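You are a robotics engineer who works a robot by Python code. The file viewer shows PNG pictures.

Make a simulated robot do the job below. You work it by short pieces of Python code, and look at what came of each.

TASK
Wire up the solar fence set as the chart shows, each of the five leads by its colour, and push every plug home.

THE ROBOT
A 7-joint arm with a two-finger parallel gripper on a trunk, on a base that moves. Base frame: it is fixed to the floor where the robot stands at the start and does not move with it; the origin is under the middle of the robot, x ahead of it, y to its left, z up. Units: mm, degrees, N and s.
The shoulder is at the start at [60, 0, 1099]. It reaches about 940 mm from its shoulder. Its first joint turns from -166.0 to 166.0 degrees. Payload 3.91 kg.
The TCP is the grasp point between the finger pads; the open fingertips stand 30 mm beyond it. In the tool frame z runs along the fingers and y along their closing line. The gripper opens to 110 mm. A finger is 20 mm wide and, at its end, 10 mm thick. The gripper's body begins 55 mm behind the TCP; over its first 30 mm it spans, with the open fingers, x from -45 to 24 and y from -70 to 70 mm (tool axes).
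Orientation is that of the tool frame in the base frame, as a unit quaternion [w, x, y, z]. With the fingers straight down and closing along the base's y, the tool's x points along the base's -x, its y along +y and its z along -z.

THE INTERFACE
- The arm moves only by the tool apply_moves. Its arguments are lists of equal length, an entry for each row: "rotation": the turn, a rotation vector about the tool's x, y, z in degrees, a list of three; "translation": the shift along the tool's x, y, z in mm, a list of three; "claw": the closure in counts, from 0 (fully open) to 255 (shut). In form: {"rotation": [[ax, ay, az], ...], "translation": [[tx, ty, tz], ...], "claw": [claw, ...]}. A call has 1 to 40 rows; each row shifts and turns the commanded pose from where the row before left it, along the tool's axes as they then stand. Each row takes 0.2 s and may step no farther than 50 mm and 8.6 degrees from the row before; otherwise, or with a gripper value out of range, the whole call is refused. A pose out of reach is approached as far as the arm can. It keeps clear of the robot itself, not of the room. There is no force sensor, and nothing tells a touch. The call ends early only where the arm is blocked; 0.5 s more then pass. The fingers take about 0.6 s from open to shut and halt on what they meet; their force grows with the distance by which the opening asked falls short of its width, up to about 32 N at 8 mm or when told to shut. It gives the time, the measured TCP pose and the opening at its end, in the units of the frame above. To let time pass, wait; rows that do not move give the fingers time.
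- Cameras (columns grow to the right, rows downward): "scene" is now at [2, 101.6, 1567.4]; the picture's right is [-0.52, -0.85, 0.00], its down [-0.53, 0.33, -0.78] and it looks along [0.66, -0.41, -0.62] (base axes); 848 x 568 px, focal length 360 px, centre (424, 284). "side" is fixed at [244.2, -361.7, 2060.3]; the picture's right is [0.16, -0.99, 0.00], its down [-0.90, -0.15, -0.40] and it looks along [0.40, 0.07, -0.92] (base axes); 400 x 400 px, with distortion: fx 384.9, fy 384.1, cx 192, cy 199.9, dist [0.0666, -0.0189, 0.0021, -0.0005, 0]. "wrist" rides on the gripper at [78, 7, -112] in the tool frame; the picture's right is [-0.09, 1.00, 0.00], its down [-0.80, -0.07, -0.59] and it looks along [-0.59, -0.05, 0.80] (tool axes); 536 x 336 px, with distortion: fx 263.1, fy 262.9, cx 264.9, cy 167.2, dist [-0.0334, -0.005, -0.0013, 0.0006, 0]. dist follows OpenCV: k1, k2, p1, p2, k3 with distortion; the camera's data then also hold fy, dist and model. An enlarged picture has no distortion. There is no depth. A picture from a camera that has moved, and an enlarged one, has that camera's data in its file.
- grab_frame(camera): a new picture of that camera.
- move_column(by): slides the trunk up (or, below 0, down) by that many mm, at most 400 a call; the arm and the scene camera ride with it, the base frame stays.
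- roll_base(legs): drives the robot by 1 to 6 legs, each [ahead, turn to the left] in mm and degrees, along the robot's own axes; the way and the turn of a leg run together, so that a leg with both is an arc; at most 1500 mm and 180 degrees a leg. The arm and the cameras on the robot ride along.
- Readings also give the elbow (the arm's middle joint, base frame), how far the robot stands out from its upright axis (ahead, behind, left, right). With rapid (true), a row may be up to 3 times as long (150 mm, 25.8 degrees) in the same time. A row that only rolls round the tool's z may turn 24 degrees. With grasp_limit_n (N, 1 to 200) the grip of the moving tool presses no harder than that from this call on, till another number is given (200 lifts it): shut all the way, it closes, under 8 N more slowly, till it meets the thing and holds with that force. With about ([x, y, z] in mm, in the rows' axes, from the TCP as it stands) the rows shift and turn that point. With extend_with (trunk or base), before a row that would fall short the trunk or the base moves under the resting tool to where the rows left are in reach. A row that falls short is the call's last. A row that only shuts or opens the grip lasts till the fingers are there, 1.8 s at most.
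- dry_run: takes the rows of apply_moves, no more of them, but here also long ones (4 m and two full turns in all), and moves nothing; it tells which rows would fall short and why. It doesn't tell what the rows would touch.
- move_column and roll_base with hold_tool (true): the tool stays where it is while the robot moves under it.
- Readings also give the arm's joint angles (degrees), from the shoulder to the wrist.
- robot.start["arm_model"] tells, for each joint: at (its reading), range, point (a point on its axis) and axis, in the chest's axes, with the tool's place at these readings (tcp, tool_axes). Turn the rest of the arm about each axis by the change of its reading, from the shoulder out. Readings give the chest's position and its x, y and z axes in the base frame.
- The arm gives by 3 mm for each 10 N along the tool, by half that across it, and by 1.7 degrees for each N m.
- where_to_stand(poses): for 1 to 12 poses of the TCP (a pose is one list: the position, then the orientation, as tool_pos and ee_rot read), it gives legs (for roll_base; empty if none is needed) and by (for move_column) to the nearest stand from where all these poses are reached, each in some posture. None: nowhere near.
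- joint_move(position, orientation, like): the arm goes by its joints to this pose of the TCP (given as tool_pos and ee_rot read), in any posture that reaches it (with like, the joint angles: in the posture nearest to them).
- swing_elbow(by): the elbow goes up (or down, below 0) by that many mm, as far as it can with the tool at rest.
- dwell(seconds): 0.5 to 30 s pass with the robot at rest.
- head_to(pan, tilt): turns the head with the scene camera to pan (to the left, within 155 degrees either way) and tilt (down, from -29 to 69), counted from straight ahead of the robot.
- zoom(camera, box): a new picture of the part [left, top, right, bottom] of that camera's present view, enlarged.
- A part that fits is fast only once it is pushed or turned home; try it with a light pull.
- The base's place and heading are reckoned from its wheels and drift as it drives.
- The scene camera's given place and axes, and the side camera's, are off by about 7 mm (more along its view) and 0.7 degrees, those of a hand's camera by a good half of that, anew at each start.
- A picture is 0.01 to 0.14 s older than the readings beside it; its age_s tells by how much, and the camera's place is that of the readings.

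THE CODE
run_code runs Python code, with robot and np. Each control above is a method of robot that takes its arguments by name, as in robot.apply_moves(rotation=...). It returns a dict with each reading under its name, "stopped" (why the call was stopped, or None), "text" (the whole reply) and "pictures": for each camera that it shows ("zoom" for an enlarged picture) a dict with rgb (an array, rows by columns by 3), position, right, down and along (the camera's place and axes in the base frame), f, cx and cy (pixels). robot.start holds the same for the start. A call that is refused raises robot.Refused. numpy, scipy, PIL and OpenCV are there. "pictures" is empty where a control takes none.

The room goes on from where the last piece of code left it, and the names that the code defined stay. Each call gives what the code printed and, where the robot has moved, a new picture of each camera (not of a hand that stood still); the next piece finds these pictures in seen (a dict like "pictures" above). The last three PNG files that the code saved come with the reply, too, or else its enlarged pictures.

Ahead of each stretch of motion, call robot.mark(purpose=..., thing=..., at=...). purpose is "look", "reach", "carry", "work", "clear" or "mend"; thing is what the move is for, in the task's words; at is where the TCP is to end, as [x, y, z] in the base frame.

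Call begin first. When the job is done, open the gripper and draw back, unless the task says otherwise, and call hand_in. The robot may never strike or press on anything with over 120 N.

Request:
begin()

```text
The code runs in /workdir/runs/start0.
time: 0.0
tool_pos: [167.9, -290.8, 1230.1]
ee_rot: [0.0, 0.0, 1.0, 0.0]
grip_width: 109.9
joint angles: [29.0, -14.6, -32.7, 115.0, -8.0, 77.5, -59.2]
elbow: [-7.3, 12.4, 1475.3]
trunk travel left (down, up): [-544.0, 66.0]
robot x, y, heading: [2.0, 1.1, -0.2]
stands out: [250.0, 250.0, 258.0, 359.0]
chest position: [0.8, -0.2, 1099.0]
chest axes: [[1.0, 0.0, 0.0], [0.0, 1.0, 0.0], [0.0, 0.0, 1.0]]
head pan, tilt: [-31.6, 38.7]
at 0 s; pictures: scene, wrist, side
```

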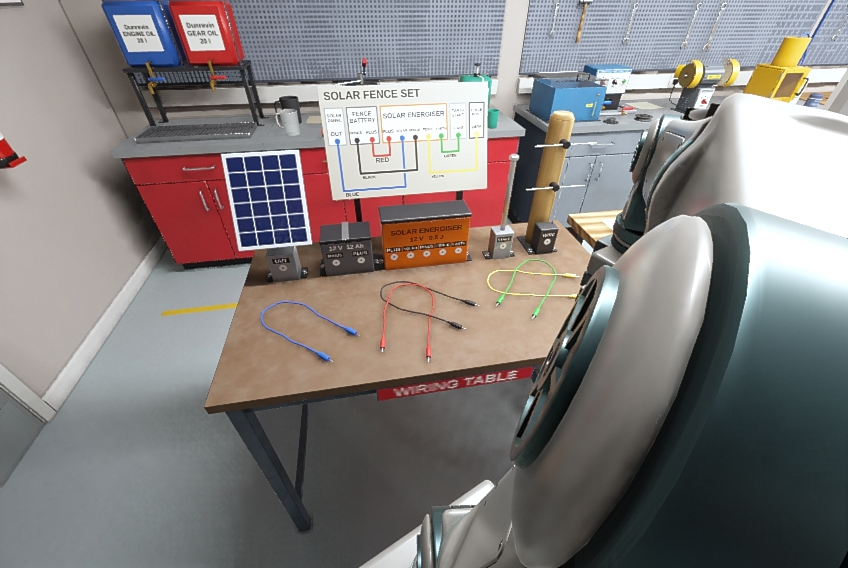

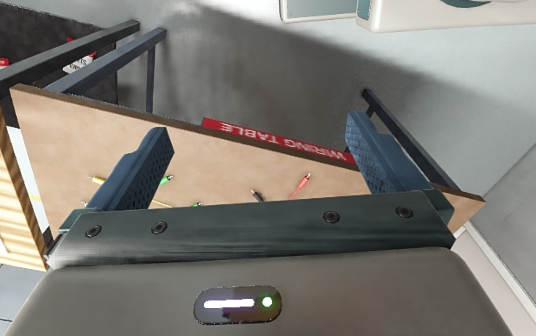

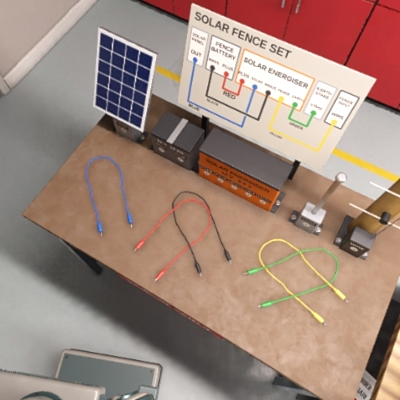

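```python
import json
print(robot.start.keys())
for k,v in robot.start.items():
    if k!='pictures': print(k, v)
for c,p in robot.start['pictures'].items():
    print(c, {k:(v if k!='rgb' else v.shape) for k,v in p.items()})
z1=robot.zoom(camera='scene', box=[310,70,500,205])
z2=robot.zoom(camera='scene', box=[255,195,415,300])
z3=robot.zoom(camera='scene', box=[410,185,570,290])
print(z1['text'])
```

```text
dict_keys(['stopped', 'text', 'time', 'tool_pos', 'ee_rot', 'grip_width', 'joint angles', 'elbow', 'trunk travel left (down, up)', 'robot x, y, heading', 'stands out', 'chest position', 'chest axes', 'head pan, tilt', 'pictures', 'arm_model'])
stopped None
text time: 0.0
tool_pos: [167.9, -290.8, 1230.1]
ee_rot: [0.0, 0.0, 1.0, 0.0]
grip_width: 109.9
joint angles: [29.0, -14.6, -32.7, 115.0, -8.0, 77.5, -59.2]
elbow: [-7.3, 12.4, 1475.3]
trunk travel left (down, up): [-544.0, 66.0]
robot x, y, heading: [2.0, 1.1, -0.2]
stands out: [250.0, 250.0, 258.0, 359.0]
chest position: [0.8, -0.2, 1099.0]
chest axes: [[1.0, 0.0, 0.0], [0.0, 1.0, 0.0], [0.0, 0.0, 1.0]]
head pan, tilt: [-31.6, 38.7]
time 0.0
tool_pos [167.9, -290.8, 1230.1]
ee_rot [0.0, 0.0, 1.0, 0.0]
grip_width 109.9
joint angles [29.0, -14.6, -32.7, 115.0, -8.0, 77.5, -59.2]
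elbow [-7.3, 12.4, 1475.3]
trunk travel left (down, up) [-544.0, 66.0]
robot x, y, heading [2.0, 1.1, -0.2]
stands out [250.0, 250.0, 258.0, 359.0]
chest position [0.8, -0.2, 1099.0]
chest axes [[1.0, 0.0, 0.0], [0.0, 1.0, 0.0], [0.0, 0.0, 1.0]]
head pan, tilt [-31.6, 38.7]
arm_model {'at': [29.04, -14.61, -32.74, 114.95, -8.02, 77.54, -59.18], 'range': [[-164.0, 164.0], [-84.0, 118.0], [-147.0, 147.0], [2.0, 147.0], [-164.0, 164.0], [-115.0, 115.0], [-172.0, 172.0]], 'point': [[60.0, 0.0, -159.9], [60.0, 0.0, 0.1], [34.9, 13.9, 110.4], [-6.8, 13.7, 375.8], [48.9, -89.9, 388.2], [167.9, -289.4, 336.8], [167.9, -289.4, 266.8]], 'axis': [[0.0, 0.0, -1.0], [0.4854, 0.8743, 0.0], [-0.2205, 0.1224, 0.9677], [0.8659, 0.4814, 0.1364], [0.5002, -0.8386, -0.2159], [0.8588, 0.5123, 0.0001], [0.0, 0.0002, -1.0]], 'slides': [False, False, False, False, False, False, False], 'tcp': [167.9, -289.4, 131.8], 'tool_axes': [[-1.0, 0.0002, 0.0], [0.0002, 1.0, 0.0002], [0.0, 0.0002, -1.0]]}
scene {'position': array([   2. ,  101.6, 1567.4]), 'right': array([-0.5246, -0.8513,  0.    ]), 'down': array([-0.5319,  0.3278, -0.7808]), 'along': array([ 0.6647, -0.4096, -0.6248]), 'f': 360.1, 'cx': 424.0, 'cy': 284.0, 'age_s': 0.053, 'rgb': (568, 848, 3)}
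wrist {'position': array([  89.2, -282.6, 1341.8]), 'right': array([ 0.0879,  0.9961, -0.001 ]), 'down': array([ 0.8017, -0.0701,  0.5936]), 'along': array([ 0.5913, -0.053 , -0.8047]), 'f': 263.1, 'cx': 264.9, 'cy': 167.2, 'fy': 262.9, 'dist': array([-0.0334, -0.005 , -0.0013,  0.0006,  0.    ]), 'model': 'radial', 'age_s': 0.035, 'rgb': (336, 536, 3)}
side {'position': array([ 244.2, -361.7, 2060.3]), 'right': array([ 0.1636, -0.9865,  0.    ]), 'down': array([-0.9035, -0.1499, -0.4014]), 'along': array([ 0.396 ,  0.0657, -0.9159]), 'f': 384.9, 'cx': 192.0, 'cy': 199.9, 'fy': 384.1, 'dist': array([ 0.0666, -0.0189,  0.0021, -0.0005,  0.    ]), 'model': 'radial', 'age_s': 0.019, 'rgb': (400, 400, 3)}
4.21 times; it has an f, cx and cy of its own
at 0 s; pictures: 002_zoom.png, 003_zoom.png, 004_zoom.png
```

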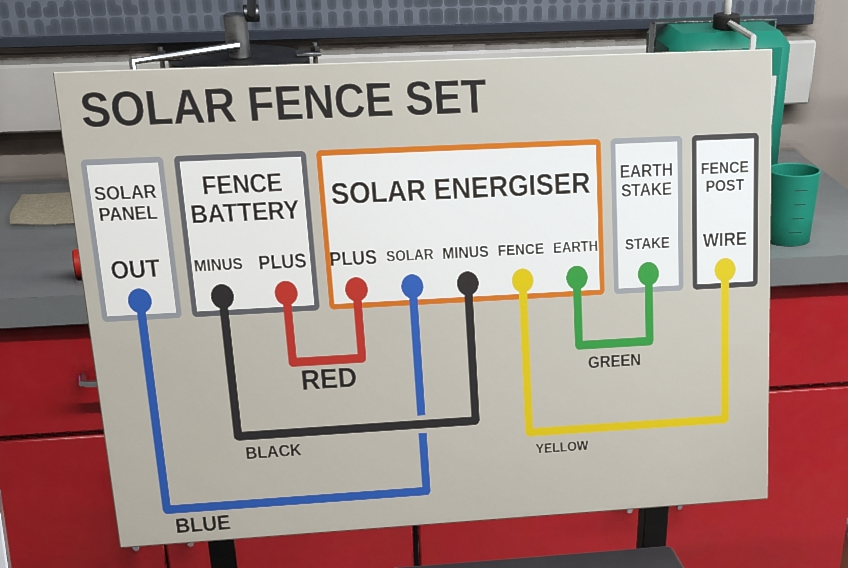

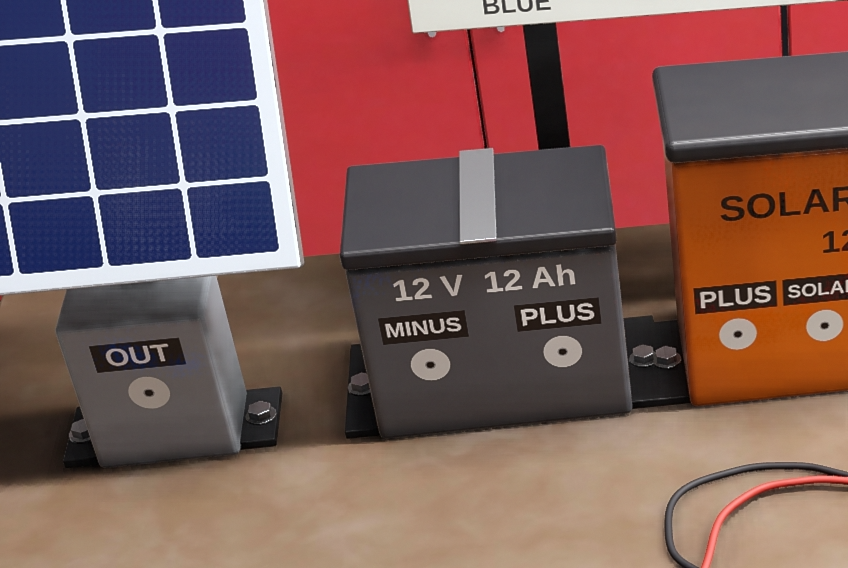

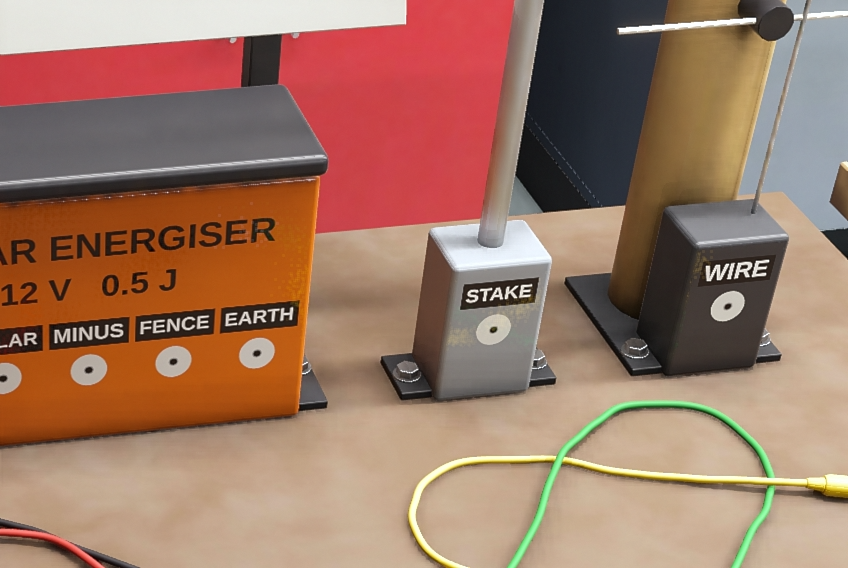

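```python
z4=robot.zoom(camera='scene', box=[245,275,385,375])
z5=robot.zoom(camera='scene', box=[360,270,500,370])
z6=robot.zoom(camera='scene', box=[470,240,610,340])
```

```text
at 0 s; pictures: 005_zoom.png, 006_zoom.png, 007_zoom.png
```

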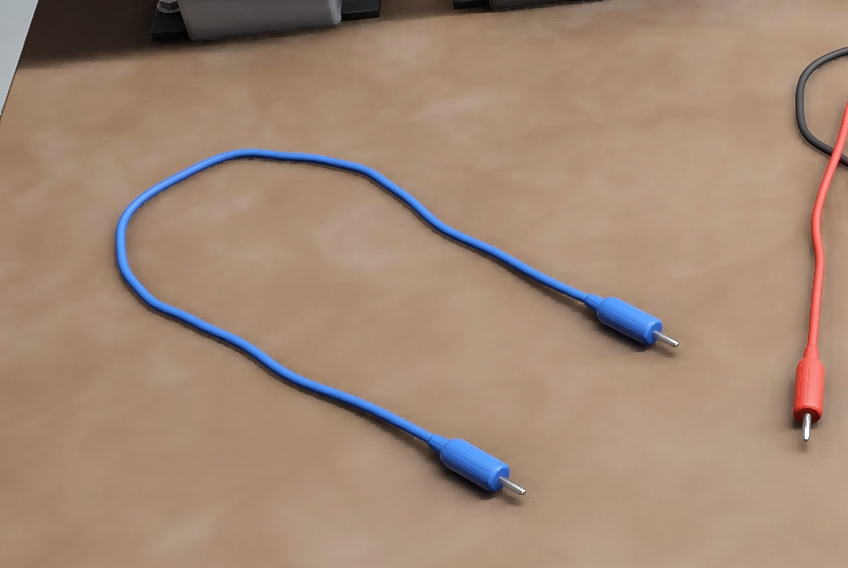

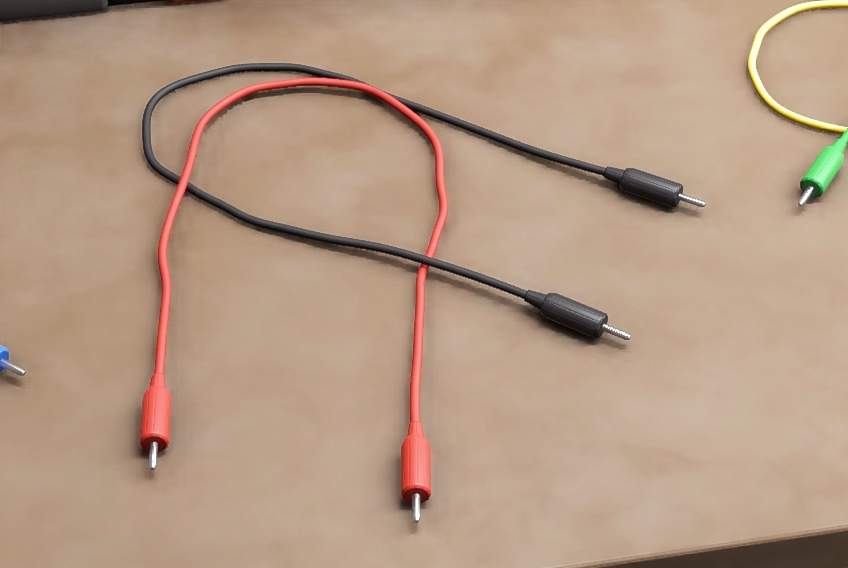

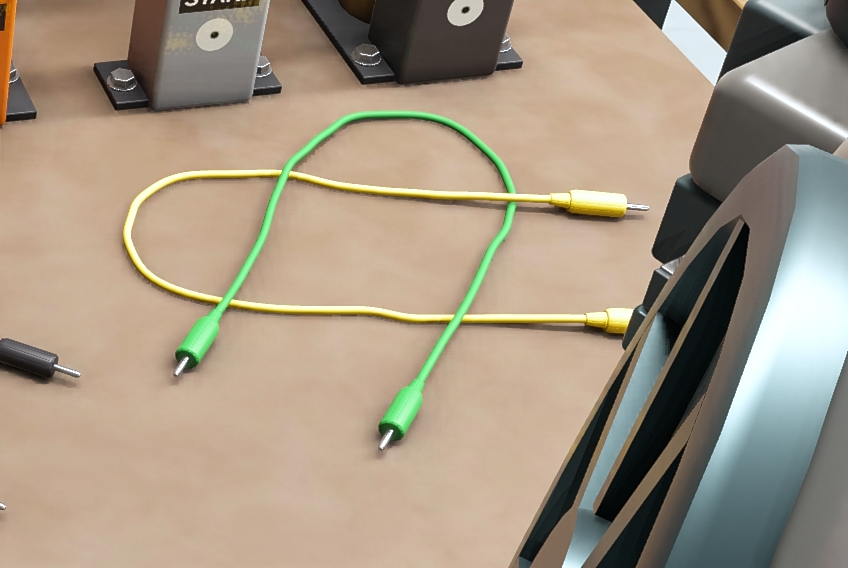

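```python
s1=robot.zoom(camera='side', box=[60,130,180,250])
s2=robot.zoom(camera='side', box=[125,175,245,295])
s3=robot.zoom(camera='side', box=[235,220,355,340])
print({k:(v if k!='rgb' else v.shape) for k,v in s1['pictures']['zoom'].items()})
```

```text
{'position': array([ 244.2, -361.7, 2060.3]), 'right': array([ 0.1636, -0.9865,  0.    ]), 'down': array([-0.9035, -0.1499, -0.4014]), 'along': array([ 0.396 ,  0.0657, -0.9159]), 'f': 1282.1, 'cx': 438.0, 'cy': 233.0, 'age_s': 0.019, 'rgb': (400, 400, 3)}
at 0 s; pictures: 008_zoom.png, 009_zoom.png, 010_zoom.png
```

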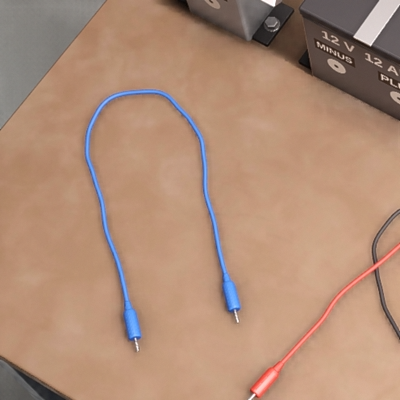

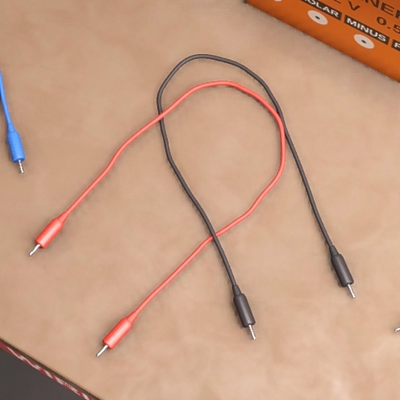

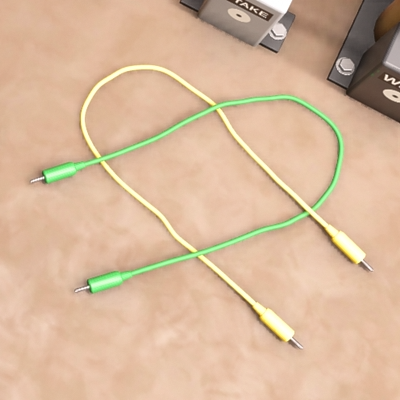

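```python
import cv2
from PIL import Image, ImageDraw
from scipy.spatial.transform import Rotation as Rot
np.set_printoptions(precision=1, suppress=True, linewidth=160)
def P(r):
    if 'pictures' in r: 
        return list(r['pictures'].values())[0]
    return r
def ray(p,u,v):
    p=P(p)
    fy=p.get('fy',p['f'])
    if 'dist' in p and p['dist'] is not None:
        K=np.array([[p['f'],0,p['cx']],[0,fy,p['cy']],[0,0,1.]])
        x,y=cv2.undistortPoints(np.array([[[u,v]]],float),K,np.array(p['dist'],float))[0,0]
    else:
        x,y=(u-p['cx'])/p['f'],(v-p['cy'])/fy
    d=x*np.array(p['right'])+y*np.array(p['down'])+np.array(p['along'])
    return np.array(p['position'],float), d/np.linalg.norm(d)
def proj(p,X):
    p=P(p)
    d=np.array(X,float)-p['position']
    c=np.array([d@p['right'],d@p['down'],d@p['along']])
    fy=p.get('fy',p['f'])
    if 'dist' in p and p['dist'] is not None:
        K=np.array([[p['f'],0,p['cx']],[0,fy,p['cy']],[0,0,1.]])
        return cv2.projectPoints(c[None],np.zeros(3),np.zeros(3),K,np.array(p['dist'],float))[0][0,0]
    return np.array([p['cx']+p['f']*c[0]/c[2],p['cy']+fy*c[1]/c[2]])
def tri(*rs):
    A=np.zeros((3,3));b=np.zeros(3)
    for o,d in rs:
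        M=np.eye(3)-np.outer(d,d);A+=M;b+=M@o
    X=np.linalg.solve(A,b)
    return X,[round(float(np.linalg.norm((np.eye(3)-np.outer(d,d))@(X-o))),1) for o,d in rs]
def onz(r,z):
    o,d=r; return o+d*(z-o[2])/d[2]
pts={'b1':((z4,524,492),(s1,138,351)),'b2':((z4,677,345),(s1,238,323)),
'r1':((z5,153,468),(s2,30,255)),'r2':((z5,417,521),(s2,98,356)),
'k1':((z5,630,338),(s2,254,339)),'k2':((z5,705,205),(s2,354,298)),
'g1':((z6,176,375),(s3,30,182)),'g2':((z6,381,449),(s3,75,291)),'y2':((z6,649,208),(s3,372,270))}
for k,(a,b) in pts.items():
    print(k,*tri(ray(*a),ray(*b)))
s4=robot.zoom(camera='side', box=[105,100,195,190])
s5=robot.zoom(camera='side', box=[195,140,285,230])
s6=robot.zoom(camera='side', box=[285,185,375,275])
```

```text
b1 [587.   -8.  882.8] [5.2, 5.2]
b2 [630.9 -96.8 882.7] [5.2, 5.2]
r1 [ 552.8 -122.2  880.2] [4.6, 4.6]
r2 [ 470.3 -205.3  877.5] [4.4, 4.4]
k1 [ 508.2 -345.1  879.7] [3.5, 3.5]
k2 [ 561.2 -431.3  881. ] [3.6, 3.6]
g1 [ 537.1 -472.5  880.4] [3.3, 3.3]
g2 [ 446.8 -523.4  878.1] [3.0, 3.0]
y2 [ 507.  -783.9  880.5] [1.7, 1.7]
at 0 s; pictures: 011_zoom.png, 012_zoom.png, 013_zoom.png
```

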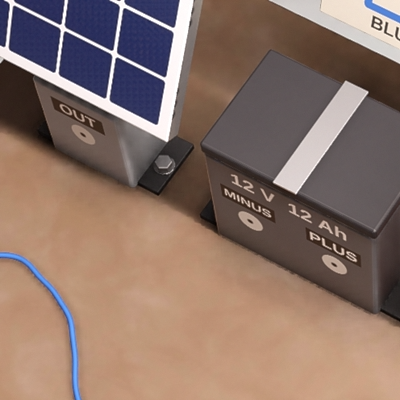

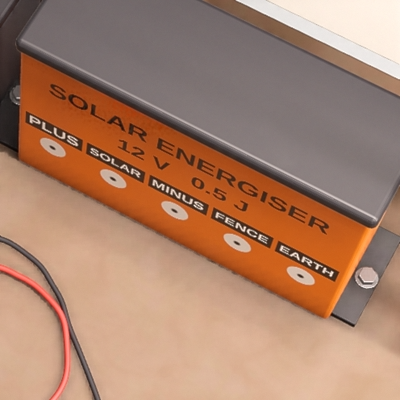

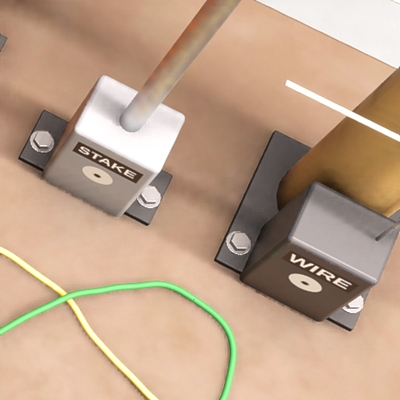

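```python
sk={'OUT':((z2,149,392),(s4,83,133)),'BMIN':((z2,430,364),(s4,250,221)),'BPLUS':((z2,563,351),(s4,334,264)),
'EPLUS':((z2,738,333),(s5,52,148)),'ESOL':((z2,824,325),(s5,113,179)),'EMIN':((z3,89,370),(s5,175,211)),'EFEN':((z3,173,361),(s5,237,243)),'EEAR':((z3,257,352),(s5,301,275)),
'STAKE':((z3,493,329),(s6,98,175)),'WIRE':((z3,728,306),(s6,306,284))}
S0={}
for k,(a,b) in sk.items():
    X,e=tri(ray(*a),ray(*b)); S0[k]=X
    print(k,X,e)
sc=robot.start['pictures']['scene']; sd=robot.start['pictures']['side']; wr=robot.start['pictures']['wrist']
print('corner',tri(ray(sc,205,407),ray(sd,23,216)))
print('corner wrist',onz(ray(wr,485,200),875),onz(ray(wr,10,87),875))
print('ener bottom', tri(ray(z3,299,413),ray(s5,328,317)), tri(ray(z2,691,404),ray(s5,20,160)))
print('ener top', tri(ray(z3,326,157),ray(s5,377,217)), tri(ray(z2,667,147),ray(s5,18,42)))
print('panel corner',tri(ray(z2,300,266),ray(s4,165,140)))
A=np.array(list(S0.values()));c=A.mean(0);u,s,vt=np.linalg.svd(A-c);print(vt[0]*100,np.degrees(np.arctan2(vt[0][1],vt[0][0])))
print((A-c)@vt.T)
```

```text
OUT [957.8   0.3 933.1] [4.6, 4.6]
BMIN [ 901.6 -144.1  932.4] [4.7, 4.7]
BPLUS [ 875.2 -214.5  931.7] [4.2, 4.2]
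EPLUS [ 837.8 -309.3  932.1] [4.2, 4.2]
ESOL [ 820.6 -357.6  930.5] [4.2, 4.2]
EMIN [ 802.3 -406.2  929.8] [4.0, 4.0]
EFEN [ 783.8 -454.   930.1] [3.8, 3.8]
EEAR [ 765.8 -502.5  930. ] [3.4, 3.4]
STAKE [ 712.4 -642.7  928.7] [3.1, 3.1]
WIRE [ 656.1 -786.6  928.3] [2.7, 2.7]
corner (array([613. , 263.6, 880.5]), [8.4, 8.4])
corner wrist [582.7 226.1 875. ] [ 205.6 -772.5  875. ]
ener bottom (array([ 758. , -532.3,  878.9]), [2.8, 2.8]) (array([ 851.1, -283. ,  881.5]), [5.7, 5.7])
ener top (array([ 755.3, -532.1, 1057.6]), [2.1, 2.1]) (array([ 848.7, -279.4, 1058.2]), [4.7, 4.7])
panel corner (array([ 910.5,  -86.1, 1013.5]), [3.8, 3.8])
[-35.7 -93.4  -0.6] -110.9014825263
[[-409.2   -0.5    0.2]
 [-254.2    0.5   -0.1]
 [-179.    -0.1   -0.1]
 [ -77.1    1.4    0.1]
 [ -25.8   -0.2   -0.2]
 [  26.1   -0.7   -0.4]
 [  77.3   -0.1   -0.1]
 [ 129.1   -0.3    0.5]
 [ 279.1   -0.7    0.2]
 [ 433.6    0.6   -0.1]]
at 0 s; pictures: none, as the robot has not moved
```

```python
w1=robot.zoom(camera='wrist', box=[40,90,470,260])
z7=robot.zoom(camera='scene', box=[200,140,400,290])
z8=robot.zoom(camera='scene', box=[440,100,660,270])
```

```text
at 0 s; pictures: 014_zoom.png, 015_zoom.png, 016_zoom.png
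```

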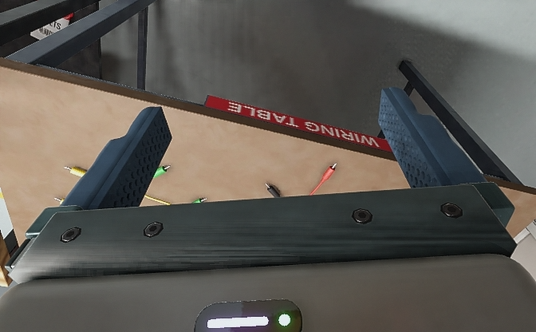

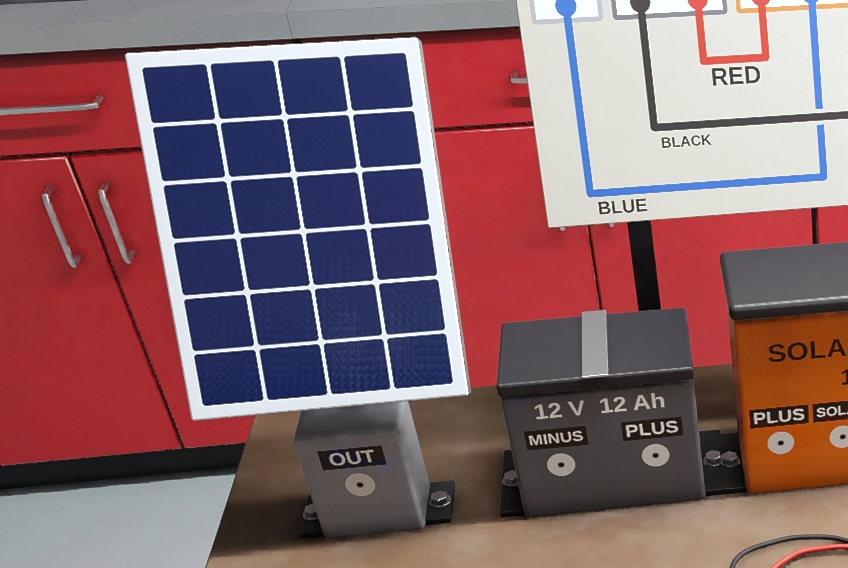

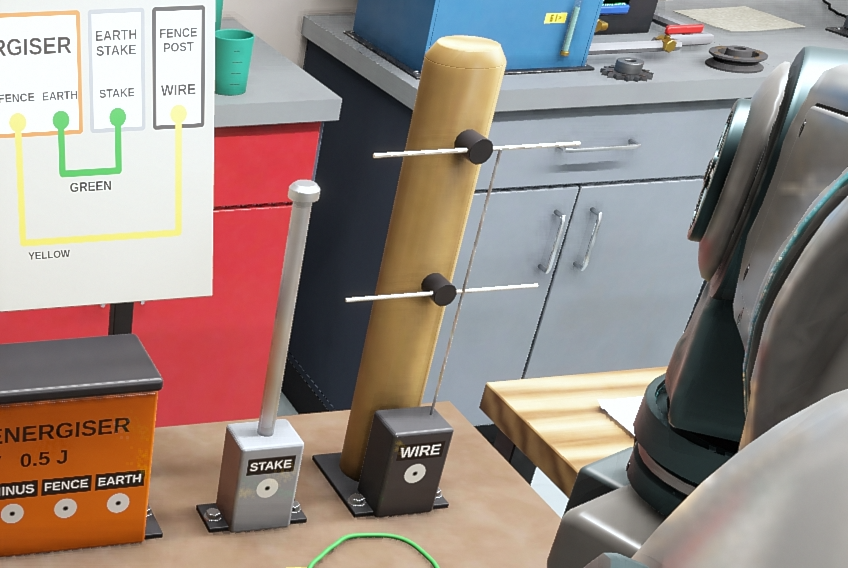

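```python
s7=robot.zoom(camera='side', box=[60,15,190,145])
s8=robot.zoom(camera='side', box=[280,155,400,275])
s9=robot.zoom(camera='side', box=[0,200,200,400])
```

```text
at 0 s; pictures: 017_zoom.png, 018_zoom.png, 019_zoom.png
```

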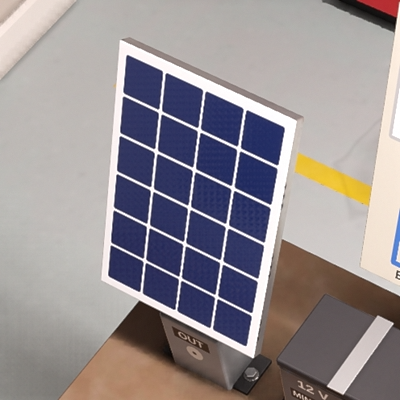

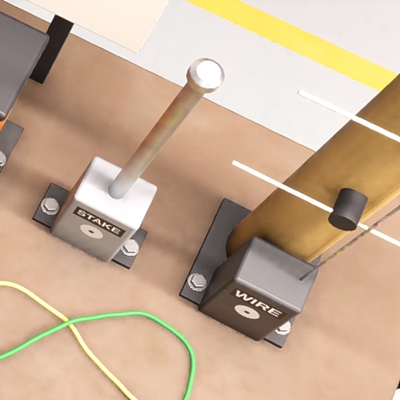

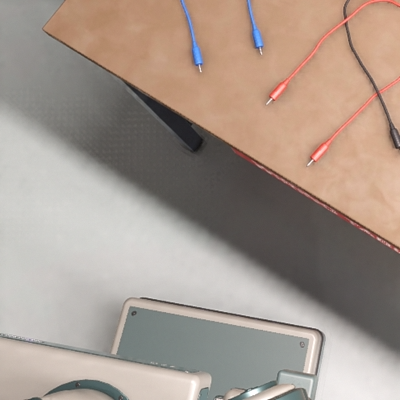

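```python
th=np.radians(-20.9); N0=np.array([np.cos(th),np.sin(th),0]); L0=np.array([-np.sin(th),np.cos(th),0]); Z=np.array([0,0,1.])
def T0(X): return np.array([X@N0,X@L0,X[2]])
for k,v in S0.items(): print(k,T0(v))
for n,a,b in [('panel BL',(z7,191,419),(s7,102,282)),('panel BR',(z7,468,393),(s7,253,358)),('panel TL',(z7,126,54),(s7,120,41)),('panel TR',(z7,420,39),(s7,298,120)),
 ('ins',(z8,444,294),(s8,342,221)),('wireL',(z8,347,300),(s8,233,163)),('stake top',(z8,304,187),(s8,207,73)),('corner',(sc,205,407),(sd,23,216))]:
    X,e=tri(ray(*a),ray(*b)); print(n,T0(X),e)
PL0={}
pp={'b1':((z4,524,492),(z4,447,449)),'b2':((z4,677,345),(z4,602,308)),'r1':((z5,153,468),(z5,157,390)),'r2':((z5,417,521),(z5,416,440)),
'k1':((z5,630,338),(z5,546,303)),'k2':((z5,705,205),(z5,624,179)),'g1':((z6,176,375),(z6,210,323)),'g2':((z6,381,449),(z6,413,394)),'y2':((z6,649,208),(z6,570,202)),
'y1':((s3,302,347),(s3,263,315))}
for k,(a,b) in pp.items():
    A=T0(onz(ray(*a),880));B=T0(onz(ray(*b),880)); d=A-B
    print(k,A,B,round(np.linalg.norm(d),1),round(np.degrees(np.arctan2(d[1],d[0])),1))
def plen(p,pts):
    X=np.array([onz(ray(p,*q),876) for q in pts]); return np.linalg.norm(np.diff(X,axis=0),axis=1).sum()
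print(plen(z4,[(432,440),(360,405),(290,378),(240,345),(160,308),(125,272),(122,225),(150,192),(230,156),(310,158),(370,172),(440,228),(500,256),(588,299)]))
print(plen(s2,[(65,215),(110,167),(125,143),(162,116),(195,88),(230,84),(265,102),(283,135),(280,172),(250,212),(210,240),(135,312)]))
print(plen(s2,[(236,288),(212,232),(170,158),(160,98),(178,66),(200,56),(240,65),(270,95),(300,165),(331,246)]))
print(plen(s3,[(90,163),(160,137),(220,105),(290,97),(325,117),(340,145),(333,185),(308,213),(195,255),(130,275)]))
print(plen(s3,[(255,305),(178,238),(160,215),(105,165),(83,125),(90,95),(125,69),(165,70),(215,106),(270,175),(327,227)]))
```

```text
OUT [894.6 342.  933.1]
BMIN [893.7 187.  932.4]
BPLUS [894.2 111.9 931.7]
EPLUS [893.   10.  932.1]
ESOL [894.2 -41.3 930.5]
EMIN [894.4 -93.3 929.8]
EFEN [ 894.2 -144.5  930.1]
EEAR [ 894.7 -196.3  930. ]
STAKE [ 894.8 -346.3  928.7]
WIRE [ 893.5 -500.8  928.3]
panel BL [ 879.5  437.7 1014.9] [6.5, 6.5]
panel BR [ 880.7  243.2 1014.4] [4.7, 4.7]
panel TL [ 997.7  436.8 1240.4] [4.6, 4.6]
panel TR [1001.7  241.7 1238.1] [3.4, 3.4]
ins [ 917.5 -499.  1106.8] [2.0, 2.0]
wireL [ 921.3 -406.2 1106.8] [2.3, 2.3]
stake top [ 916.2 -345.3 1214.8] [2.6, 2.6]
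corner [478.7 465.  880.5] [8.4, 8.4]
b1 [556.8 207.3 880. ] [586.9 240.3 880. ] 44.6 -132.5
b2 [630.  139.5 880. ] [660.  172.6 880. ] 44.7 -132.2
r1 [563.2  87.1 880. ] [608.5  80.8 880. ] 45.7 172.2
r2 [513.3 -20.  880. ] [557.6 -28.4 880. ] 45.0 169.2
k1 [ 600.  -138.2  880. ] [ 629.5 -105.5  880. ] 44.1 -132.0
k2 [ 681.6 -200.4  880. ] [ 708.1 -166.   880. ] 43.4 -127.6
g1 [ 673.  -247.5  880. ] [ 707.7 -278.3  880. ] 46.4 138.4
g2 [ 604.4 -326.1  880. ] [ 637.9 -357.9  880. ] 46.1 136.5
y2 [ 755.  -550.7  880. ] [ 768.2 -510.5  880. ] 42.3 -108.2
y1 [ 659.2 -524.3  880. ] [ 667.1 -484.2  880. ] 40.9 -101.1
531.894806028929
533.8308068583603
526.7951289238956
523.6269152111408
532.1797057735339
at 0 s; pictures: none, as the robot has not moved
```

```python
AM=robot.start['arm_model']
AT=np.array(AM['at']);PTS=np.array(AM['point']);AX=np.array(AM['axis']);AX/=np.linalg.norm(AX,axis=1)[:,None];RNG=np.array(AM['range'])
TC=np.array(AM['tcp']);TA=np.array(AM['tool_axes']).T
def fk(q,full=False):
    R=np.eye(3);t=np.zeros(3);ps=[];axs=[]
    for i in range(7):
        ps.append(R@PTS[i]+t);axs.append(R@AX[i])
        Ri=Rot.from_rotvec(AX[i]*np.radians(q[i]-AT[i])).as_matrix()
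        t=R@(PTS[i]-Ri@PTS[i])+t;R=R@Ri
    p=R@TC+t;Rt=R@TA
    return (p,Rt,np.array(ps),np.array(axs)) if full else (p,Rt)
def ik(p,R,q0,it=100,null=0.0):
    q=np.array(q0,float)
    for _ in range(it):
        pp_,RR,ps,axs=fk(q,True)
        e=np.r_[(p-pp_)/300,Rot.from_matrix(R@RR.T).as_rotvec()]
        J=np.array([np.r_[np.cross(axs[i],pp_-ps[i])/300,axs[i]] for i in range(7)]).T
        Jp=J.T@np.linalg.inv(J@J.T+1e-4*np.eye(6))
        dq=np.degrees(Jp@e)
        if null:
            g=np.zeros(7);g[2]=-q[2]
            dq+=(np.eye(7)-Jp@J)@g*null
        m=np.abs(dq).max()
        if m>15:dq*=15/m
        q=q+dq
        if m<0.01:break
    return q,np.linalg.norm(e[:3])*300
def Rtool(yaw,a):
    y=np.radians(yaw);a=np.radians(a);f=np.array([np.cos(y),np.sin(y),0]);l=np.array([-np.sin(y),np.cos(y),0])
    z=f*np.sin(a)-Z*np.cos(a);x=-f*np.cos(a)-Z*np.sin(a)
    return np.array([x,l,z]).T
print(fk(np.zeros(7),True)[2])
plugs={k:(T0(onz(ray(*a),880)),T0(onz(ray(*b),880))) for k,(a,b) in pp.items()}
def test(n,l,zs,a=33):
    print('stand',n,l,zs)
    ch=np.array([n,l,zs])
    for k,(A,B) in plugs.items():
        d=A-B;yaw=np.degrees(np.arctan2(d[1],d[0]));g=B+d/np.linalg.norm(d)*14
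        R=Rtool(yaw,a);p=g-24*R[:,2]-ch
        az=np.degrees(np.arctan2(p[1],p[0]-60))
        q,e=ik(p,R,[-az,30,0,80,0,70,-(yaw-az)],null=0.2);print(k,round(yaw),q,round(e,1))
    for k,X in S0.items():
        R=Rtool(0,a);p=T0(X)-[16,0,0]-24*R[:,2]-ch
        az=np.degrees(np.arctan2(p[1],p[0]-60))
        q,e=ik(p,R,[-az,30,0,80,0,30,az],null=0.2);print(k,q,round(e,1))
test(175,-70,1099);test(175,-70,980)
```

```text
[[  60.     0.  -159.9]
 [  60.     0.     0.1]
 [  60.1   -0.   114.1]
 [  97.8   -0.   380.1]
 [  60.     0.   492.1]
 [  60.     0.   730. ]
 [  60.     0.   800. ]]
stand 175 -70 1099
b1 -132 [-42.6  51.   -0.1  87.5  -2.7  74.5 176.5] 0.0
b2 -132 [-33.1  52.9  -0.1  83.2  -8.1  76.1 169.5] 0.0
r1 172 [ -15.6   43.1    0.1  105.5   14.1   62.9 -166.4] 0.0
r2 169 [  -2.7   37.2    0.1  119.7    8.8   55.7 -173.5] 0.0
k1 -132 [ -5.8  40.3  -0.1 112.  -26.   56.3 157.8] 0.0
k2 -128 [  0.8  46.8  -0.1  96.8 -29.8  61.1 147.1] 0.0
g1 138 [  27.    56.4    0.1   75.6    8.    80.3 -168.9] 0.0
g2 137 [  37.1   54.1    0.1   80.7    3.5   78.1 -175.3] 0.0
y2 -108 [ 30.5  61.8  -0.1  63.8 -40.8  54.3 102.1] 0.0
y1 -101 [ 33.9  47.4  -0.1  95.5 -56.   37.1 113.1] 0.0
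OUT [-38.5  57.8  -0.1  62.6 -33.6  37.6  61.5] 0.0
BMIN [-26.8  45.6  -0.6  87.8 -40.6  21.2  61.5] 0.0
BPLUS [-21.   42.3  -2.4  94.8 -38.4  14.5  54.7] 0.0
EPLUS [-12.   39.5  -4.3 100.8 -18.5   7.6  27.1] 0.0
ESOL [ -4.6  39.1  -1.9 101.8  -6.3   6.2   9.6] 0.0
EMIN [  3.7  39.2   1.6 101.8   5.1   6.1  -7.7] 0.0
EFEN [ 11.3  39.7   4.2 100.7  16.9   7.3 -25. ] 0.0
EEAR [ 17.   40.8   4.5  98.4  29.2  10.  -41.8] 0.0
STAKE [ 28.3  47.2   0.4  85.3  40.5  22.7 -62.4] 0.0
WIRE [ 39.8  60.2   0.1  58.5  33.   39.6 -61.5] 0.0
stand 175 -70 980
b1 -132 [-42.6  40.1  -0.1  85.8  -2.7  87.  175.9] 0.0
b2 -132 [-33.1  42.3  -0.1  81.5  -7.9  88.3 167.7] 0.0
r1 172 [ -15.6   30.3    0.1  103.9   12.9   76.9 -162.9] 0.0
r2 169 [  -2.7   22.3    0.1  118.     7.7   72.1 -170.9] 0.0
k1 -132 [ -5.8  26.7  -0.1 110.3 -22.9  70.2 150.8] 0.0
k2 -128 [  0.8  35.1  -0.1  95.2 -27.1  72.9 140.2] 0.0
g1 138 [  26.9   46.4    0.1   73.7    7.9   92.  -167.3] 0.0
g2 137 [  37.    43.7    0.1   78.9    3.5   90.2 -174.5] 0.0
y2 -108 [ 30.5  52.6  -0.1  61.7 -36.5  63.2  93.7] 0.0
y1 -101 [ 33.9  35.8  -0.1  93.8 -44.4  45.7  97.6] 0.0
OUT [-38.5  50.5  -0.1  56.8 -26.5  49.   51.8] 0.0
BMIN [-26.5  36.2  -0.1  83.3 -26.2  33.   45. ] 0.0
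BPLUS [-19.4  32.2  -0.1  90.5 -22.7  27.6  36.8] 0.0
EPLUS [ -8.9  28.7  -0.2  96.5 -12.3  22.5  18.8] 0.0
ESOL [-3.3 28.3 -0.2 97.5 -4.6 21.3  6.9] 0.0
EMIN [ 2.7 28.3  0.2 97.6  3.7 21.1 -5.6] 0.0
EFEN [  8.3  28.9   0.2  96.6  11.6  22.2 -17.7] 0.0
EEAR [ 13.8  30.3   0.2  94.2  18.   24.3 -28.1] 0.0
STAKE [ 28.1  37.9   0.1  81.   26.9  34.3 -46.8] 0.0
WIRE [ 39.8  53.    0.1  52.6  26.5  51.  -52.4] 0.0
at 0 s; pictures: none, as the robot has not moved
```

```python
def ik3(p,R,q0,j3,it=200):
    q=np.array(q0,float);q[2]=j3;idx=[0,1,3,4,5,6]
    for _ in range(it):
        pp_,RR,ps,axs=fk(q,True)
        e=np.r_[(p-pp_)/300,Rot.from_matrix(R@RR.T).as_rotvec()]
        J=np.array([np.r_[np.cross(axs[i],pp_-ps[i])/300,axs[i]] for i in idx]).T
        dq=np.degrees(J.T@np.linalg.solve(J@J.T+1e-5*np.eye(6),e))
        m=np.abs(dq).max()
        if m>10:dq*=10/m
        q[idx]+=dq
        if m<0.005:break
    return q,np.linalg.norm(e[:3])*300
ch=np.array([175,-70,980])
for k in ['b1','b2','r1','r2','g1','g2']:
    A,B=plugs[k];d=A-B;yaw=np.degrees(np.arctan2(d[1],d[0]));g=B+d/np.linalg.norm(d)*14
    R=Rtool(yaw,33);p=g-24*R[:,2]-ch;az=np.degrees(np.arctan2(p[1],p[0]-60))
    for j3 in(-25,25):
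        print(k,*ik3(p,R,[-az,30,0,80,0,70,-(yaw-az)],j3))
def quat(R):
    x,y,z,w=Rot.from_matrix(R).as_quat();return [float(w),float(x),float(y),float(z)]
ps=[]
for k in ['OUT','WIRE','EMIN']:
    R=Rtool(-20.9,33);ps.append(list(S0[k]-16*N0-24*R[:,2])+quat(R))
print(robot.where_to_stand(poses=[[float(x) for x in p] for p in ps])['text'])
```

```text
b1 [-58.8  42.5 -25.   85.8   9.8  87.8 164.1] 9.500246347127499e-05
b1 [-26.3  42.5  25.   85.8 -15.1  88.9 187.7] 0.00018253663604418294
b2 [-48.6  44.7 -25.   81.5   5.3  88.  155.9] 0.00017504852361082803
b2 [-17.5  44.7  25.   81.5 -21.   91.3 179.2] 0.0011801989201185353
r1 [ -34.7   32.6  -25.   103.9   22.8   80.2 -173.5] 5.756337801076862e-06
r1 [   3.3   32.6   25.   103.8    2.5   75.4 -151.8] 4.035534620807686e-05
r2 [ -23.7   24.2  -25.   118.    15.2   73.9 -180.2] 1.9587263378423336e-05
r2 [  18.1   24.2   25.   118.     0.    71.5 -161.5] 4.893495123553877e-05
g1 [  12.6   48.7  -25.    73.7   21.9   95.  -178.6] 0.00954403503643449
g1 [  41.2   48.7   25.    73.7   -6.4   91.9 -155.7] 0.0010362766580416856
g2 [  21.9   46.1  -25.    78.9   16.8   92.3 -186.2] 0.001653740030528228
g2 [  52.1   46.1   25.    78.9   -9.9   90.9 -162.8] 0.00019075695923165655
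legs: [[0.0, -36.9], [375.0, 0.0], [0.0, 36.9]]
by: -200.0
at 0 s; pictures: scene, wrist, side
```

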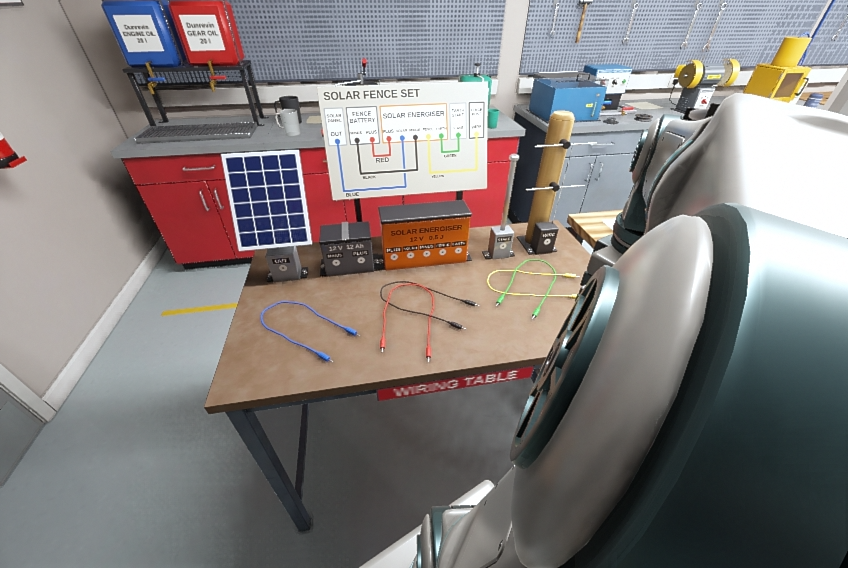

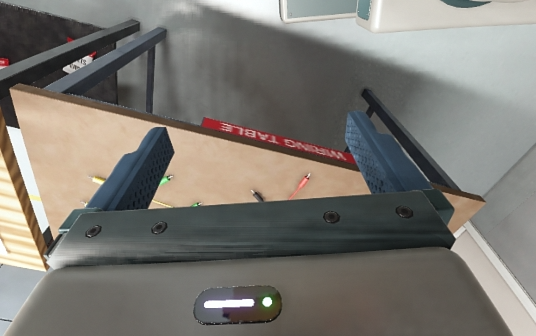

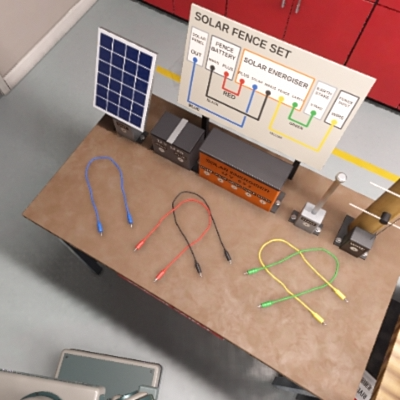

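```python
SIZE={'scene':(848,568),'side':(400,400),'wrist':(536,336)}
def zoomat(cam,X,k=6,ref=None):
    if ref is None: ref=P(robot.grab_frame(camera=cam))
    u,v=proj(ref,X);W,H=SIZE[cam];w,h=W/k,H/k
    l=min(max(u-w/2,0),W-w);t=min(max(v-h/2,0),H-h)
    return P(robot.zoom(camera=cam,box=[float(l),float(t),float(l+w),float(t+h)]))
def hole(p,uv,rad):
    g=p['rgb'].astype(float).mean(2)
    H,W=g.shape
    s=max(rad*0.16,1.0)
    d=cv2.GaussianBlur(g,(0,0),s*2.2)-cv2.GaussianBlur(g,(0,0),s*0.8)
    yy,xx=np.mgrid[:H,:W]
    m=(xx-uv[0])**2+(yy-uv[1])**2<(rad)**2
    i=np.argmax(np.where(m,d,-1e9));y,x=divmod(i,W)
    m=(xx-x)**2+(yy-y)**2<(2*s)**2
    w=np.clip(d-0.3*d[y,x],0,None)*m
    return np.array([(w*xx).sum()/w.sum(),(w*yy).sum()/w.sum()])
OBS=[]
tiles=[]
for cam,ref,j in(('scene',sc,0),('side',sd,1)):
    for k in S0:
        o,d=ray(*sk[k][j]);X=o+d*np.linalg.norm(S0[k]-o)
        p=zoomat(cam,X,6,ref);uv=hole(p,proj(p,X),12)
        OBS.append(dict(cam=cam,stand=0,name=k,p={a:b for a,b in p.items() if a!='rgb'},uv=uv))
        x,y=int(uv[0]),int(uv[1]);t=cv2.resize(p['rgb'][y-30:y+30,x-30:x+30],None,fx=3,fy=3,interpolation=cv2.INTER_CUBIC)
        cv2.drawMarker(t,(int((uv[0]-x+30.5)*3),int((uv[1]-y+30.5)*3)),(255,0,0),cv2.MARKER_CROSS,10,1);tiles.append(t)
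Image.fromarray(np.vstack([np.hstack(tiles[i*5:i*5+5]) for i in range(4)])).save('holes.png')
for i,k in enumerate(S0):
    X,e=tri(ray(OBS[i]['p'],*OBS[i]['uv']),ray(OBS[i+10]['p'],*OBS[i+10]['uv']));print(k,T0(X),e)
```

```text
OUT [893.3 341.5 933.4] [4.8, 4.8]
BMIN [893.8 187.1 932. ] [4.6, 4.6]
BPLUS [894.  112.1 931.4] [4.4, 4.4]
EPLUS [894.1  10.2 930.9] [4.0, 4.0]
ESOL [894.2 -41.3 930.5] [4.0, 4.0]
EMIN [894.2 -92.7 930.1] [3.8, 3.8]
EFEN [ 894.1 -144.3  929.9] [3.6, 3.6]
EEAR [ 894.2 -195.9  929.7] [3.4, 3.4]
STAKE [ 893.7 -345.8  929.3] [2.8, 2.8]
WIRE [ 893.5 -499.8  928.4] [2.3, 2.3]
at 0 s; pictures: holes.png
```

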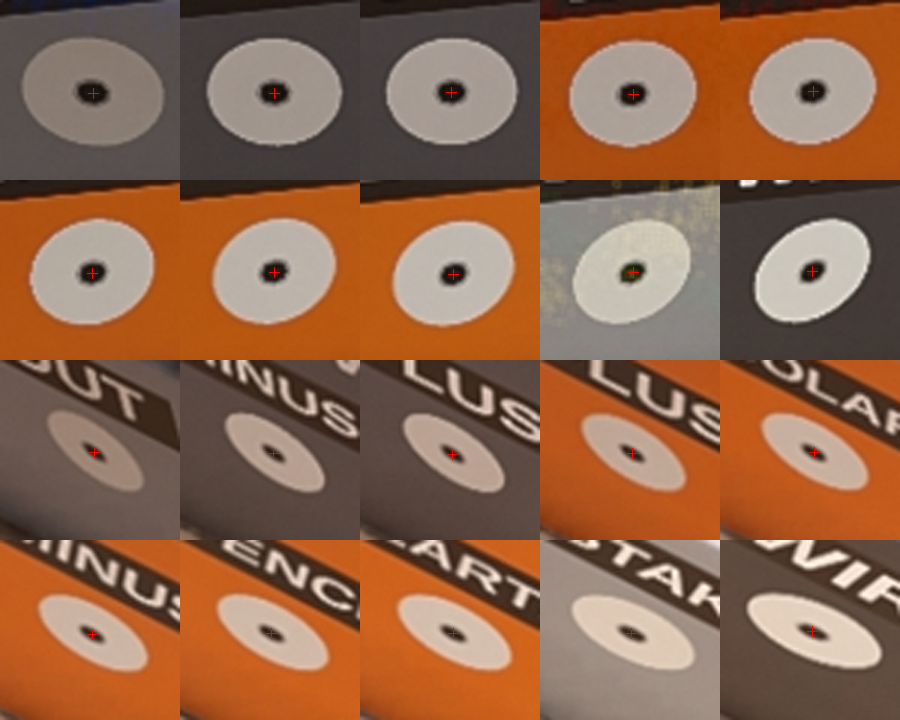

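```python
robot.mark(purpose='reach',thing='the leads on the wiring table',at=[188,-463,1110])
r=robot.roll_base(legs=[[0,-44.6],[190,0],[0,23.9]]);print(r['text'])
r=robot.move_column(by=-120);print(r['text'])
r=robot.head_to(pan=-8,tilt=42);print(r['text'])
```

```text
time: 4.8
tool_pos: [197.3, -463.2, 1230.3]
ee_rot: [0.001, 0.172, 0.985, -0.001]
grip_width: 109.9
joint angles: [29.0, -14.6, -32.7, 115.0, -8.0, 77.5, -59.0]
elbow: [139.6, -117.5, 1475.2]
trunk travel left (down, up): [-544.0, 66.0]
robot x, y, heading: [135.1, -136.3, -20.2]
stands out: [250.0, 250.0, 258.0, 359.0]
chest position: [137.8, -132.2, 1098.8]
chest axes: [[0.9399, -0.3413, 0.0001], [0.3413, 0.9399, -0.0001], [0.0, 0.0001, 1.0]]
head pan, tilt: [-31.6, 38.7]
time: 6.8
tool_pos: [196.9, -462.0, 1111.2]
ee_rot: [0.001, 0.172, 0.985, -0.001]
grip_width: 109.9
joint angles: [29.1, -14.6, -32.6, 114.9, -8.0, 77.6, -59.1]
elbow: [134.3, -116.1, 1356.0]
trunk travel left (down, up): [-424.0, 186.0]
robot x, y, heading: [135.1, -136.3, -20.2]
stands out: [250.0, 250.0, 258.0, 359.0]
chest position: [137.2, -133.3, 978.3]
chest axes: [[0.9399, -0.3416, 0.0], [0.3416, 0.9399, 0.0], [0.0, 0.0, 1.0]]
head pan, tilt: [-31.6, 38.7]
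time: 8.1
tool_pos: [196.9, -462.0, 1110.7]
ee_rot: [0.001, 0.172, 0.985, -0.001]
grip_width: 109.9
joint angles: [29.1, -14.6, -32.6, 115.0, -8.0, 77.5, -59.1]
elbow: [135.5, -117.8, 1358.1]
trunk travel left (down, up): [-424.0, 186.0]
robot x, y, heading: [135.1, -136.3, -20.2]
stands out: [250.0, 250.0, 258.0, 359.0]
chest position: [137.2, -133.2, 978.4]
chest axes: [[0.9398, -0.3417, 0.0], [0.3417, 0.9398, 0.0], [0.0, 0.0, 1.0]]
head pan, tilt: [-8.0, 42.0]
at 8 s; pictures: scene, wrist, side
```

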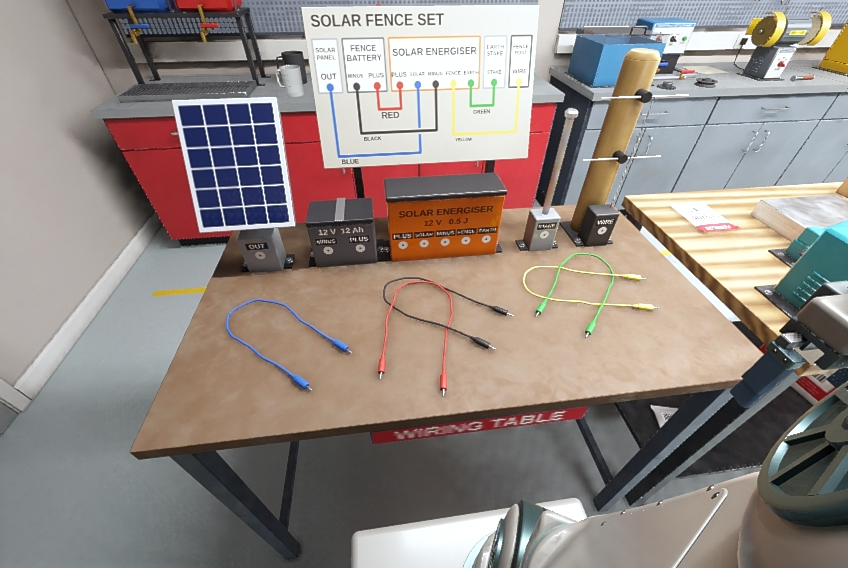

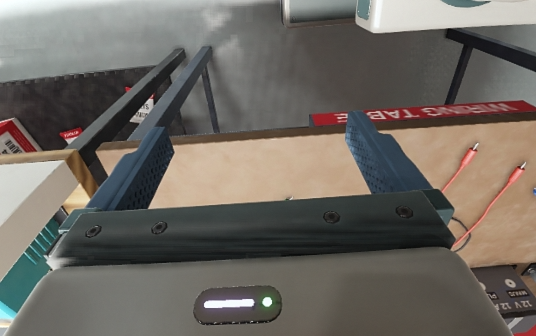

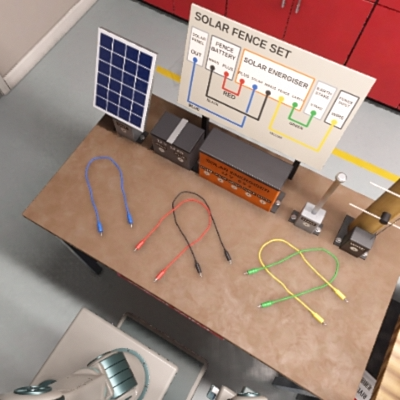

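```python
sc1=seen['scene'];wr1=seen['wrist']
print({k:v for k,v in sc1.items() if k!='rgb'});print({k:v for k,v in wr1.items() if k!='rgb'})
approx={'OUT':(257,256),'BMIN':(328,250),'BPLUS':(359,248),'EPLUS':(403,244),'ESOL':(424,243),'EMIN':(445,241),'EFEN':(465,240),'EEAR':(486,238),'STAKE':(545,233),'WIRE':(604,229)}
tiles=[]
for k in S0:
    o,d=ray(sc1,*approx[k]);X=o+d*np.linalg.norm(S0[k]-o)
    p=zoomat('scene',X,6,sc1);uv=hole(p,proj(p,X),14)
    OBS.append(dict(cam='scene',stand=1,name=k,p={a:b for a,b in p.items() if a!='rgb'},uv=uv))
    x,y=int(uv[0]),int(uv[1]);t=cv2.resize(p['rgb'][y-30:y+30,x-30:x+30],None,fx=3,fy=3,interpolation=cv2.INTER_CUBIC)
    cv2.drawMarker(t,(int((uv[0]-x+30.5)*3),int((uv[1]-y+30.5)*3)),(255,0,0),cv2.MARKER_CROSS,10,1);tiles.append(t)
Image.fromarray(np.vstack([np.hstack(tiles[i*5:i*5+5]) for i in range(2)])).save('holes.png')
for i,k in enumerate(S0):
    X,e=tri(ray(OBS[i+20]['p'],*OBS[i+20]['uv']),ray(OBS[i+10]['p'],*OBS[i+10]['uv']));print(k,T0(X),e)
a1=P(robot.zoom(camera='scene',box=[350,315,491.3,409.7]));Image.fromarray(a1['rgb']).save('a1.png')
a2=P(robot.zoom(camera='wrist',box=[446,130,535.3,186]));Image.fromarray(a2['rgb']).save('a2.png')
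```

```text
{'position': array([ 196.7,   -7.9, 1442. ]), 'right': array([-0.5, -0.9,  0. ]), 'down': array([-0.6,  0.3, -0.7]), 'along': array([ 0.7, -0.3, -0.7]), 'f': 360.1, 'cx': 424.0, 'cy': 284.0, 'age_s': 0.03}
{'position': array([ 126.8, -429. , 1221.8]), 'right': array([0.4, 0.9, 0. ]), 'down': array([ 0.7, -0.3,  0.6]), 'along': array([ 0.5, -0.3, -0.8]), 'f': 263.1, 'cx': 264.9, 'cy': 167.2, 'fy': 262.9, 'dist': array([-0., -0., -0.,  0.,  0.]), 'model': 'radial', 'age_s': 0.045}
OUT [896.  350.5 927.3] [9.9, 9.9]
BMIN [898.  194.7 924.9] [9.0, 9.0]
BPLUS [899.  119.3 923.8] [9.1, 9.1]
EPLUS [900.   16.8 922.9] [8.9, 8.9]
ESOL [900.6 -35.1 922.2] [9.0, 9.0]
EMIN [901.  -86.9 921.7] [8.9, 8.9]
EFEN [ 901.3 -138.9  921.3] [8.9, 8.9]
EEAR [ 901.6 -191.1  921. ] [8.8, 8.8]
STAKE [ 901.8 -342.3  921. ] [8.5, 8.5]
WIRE [ 901.7 -497.6  921.1] [8.2, 8.2]
at 8 s; pictures: holes.png, a1.png, a2.png
```

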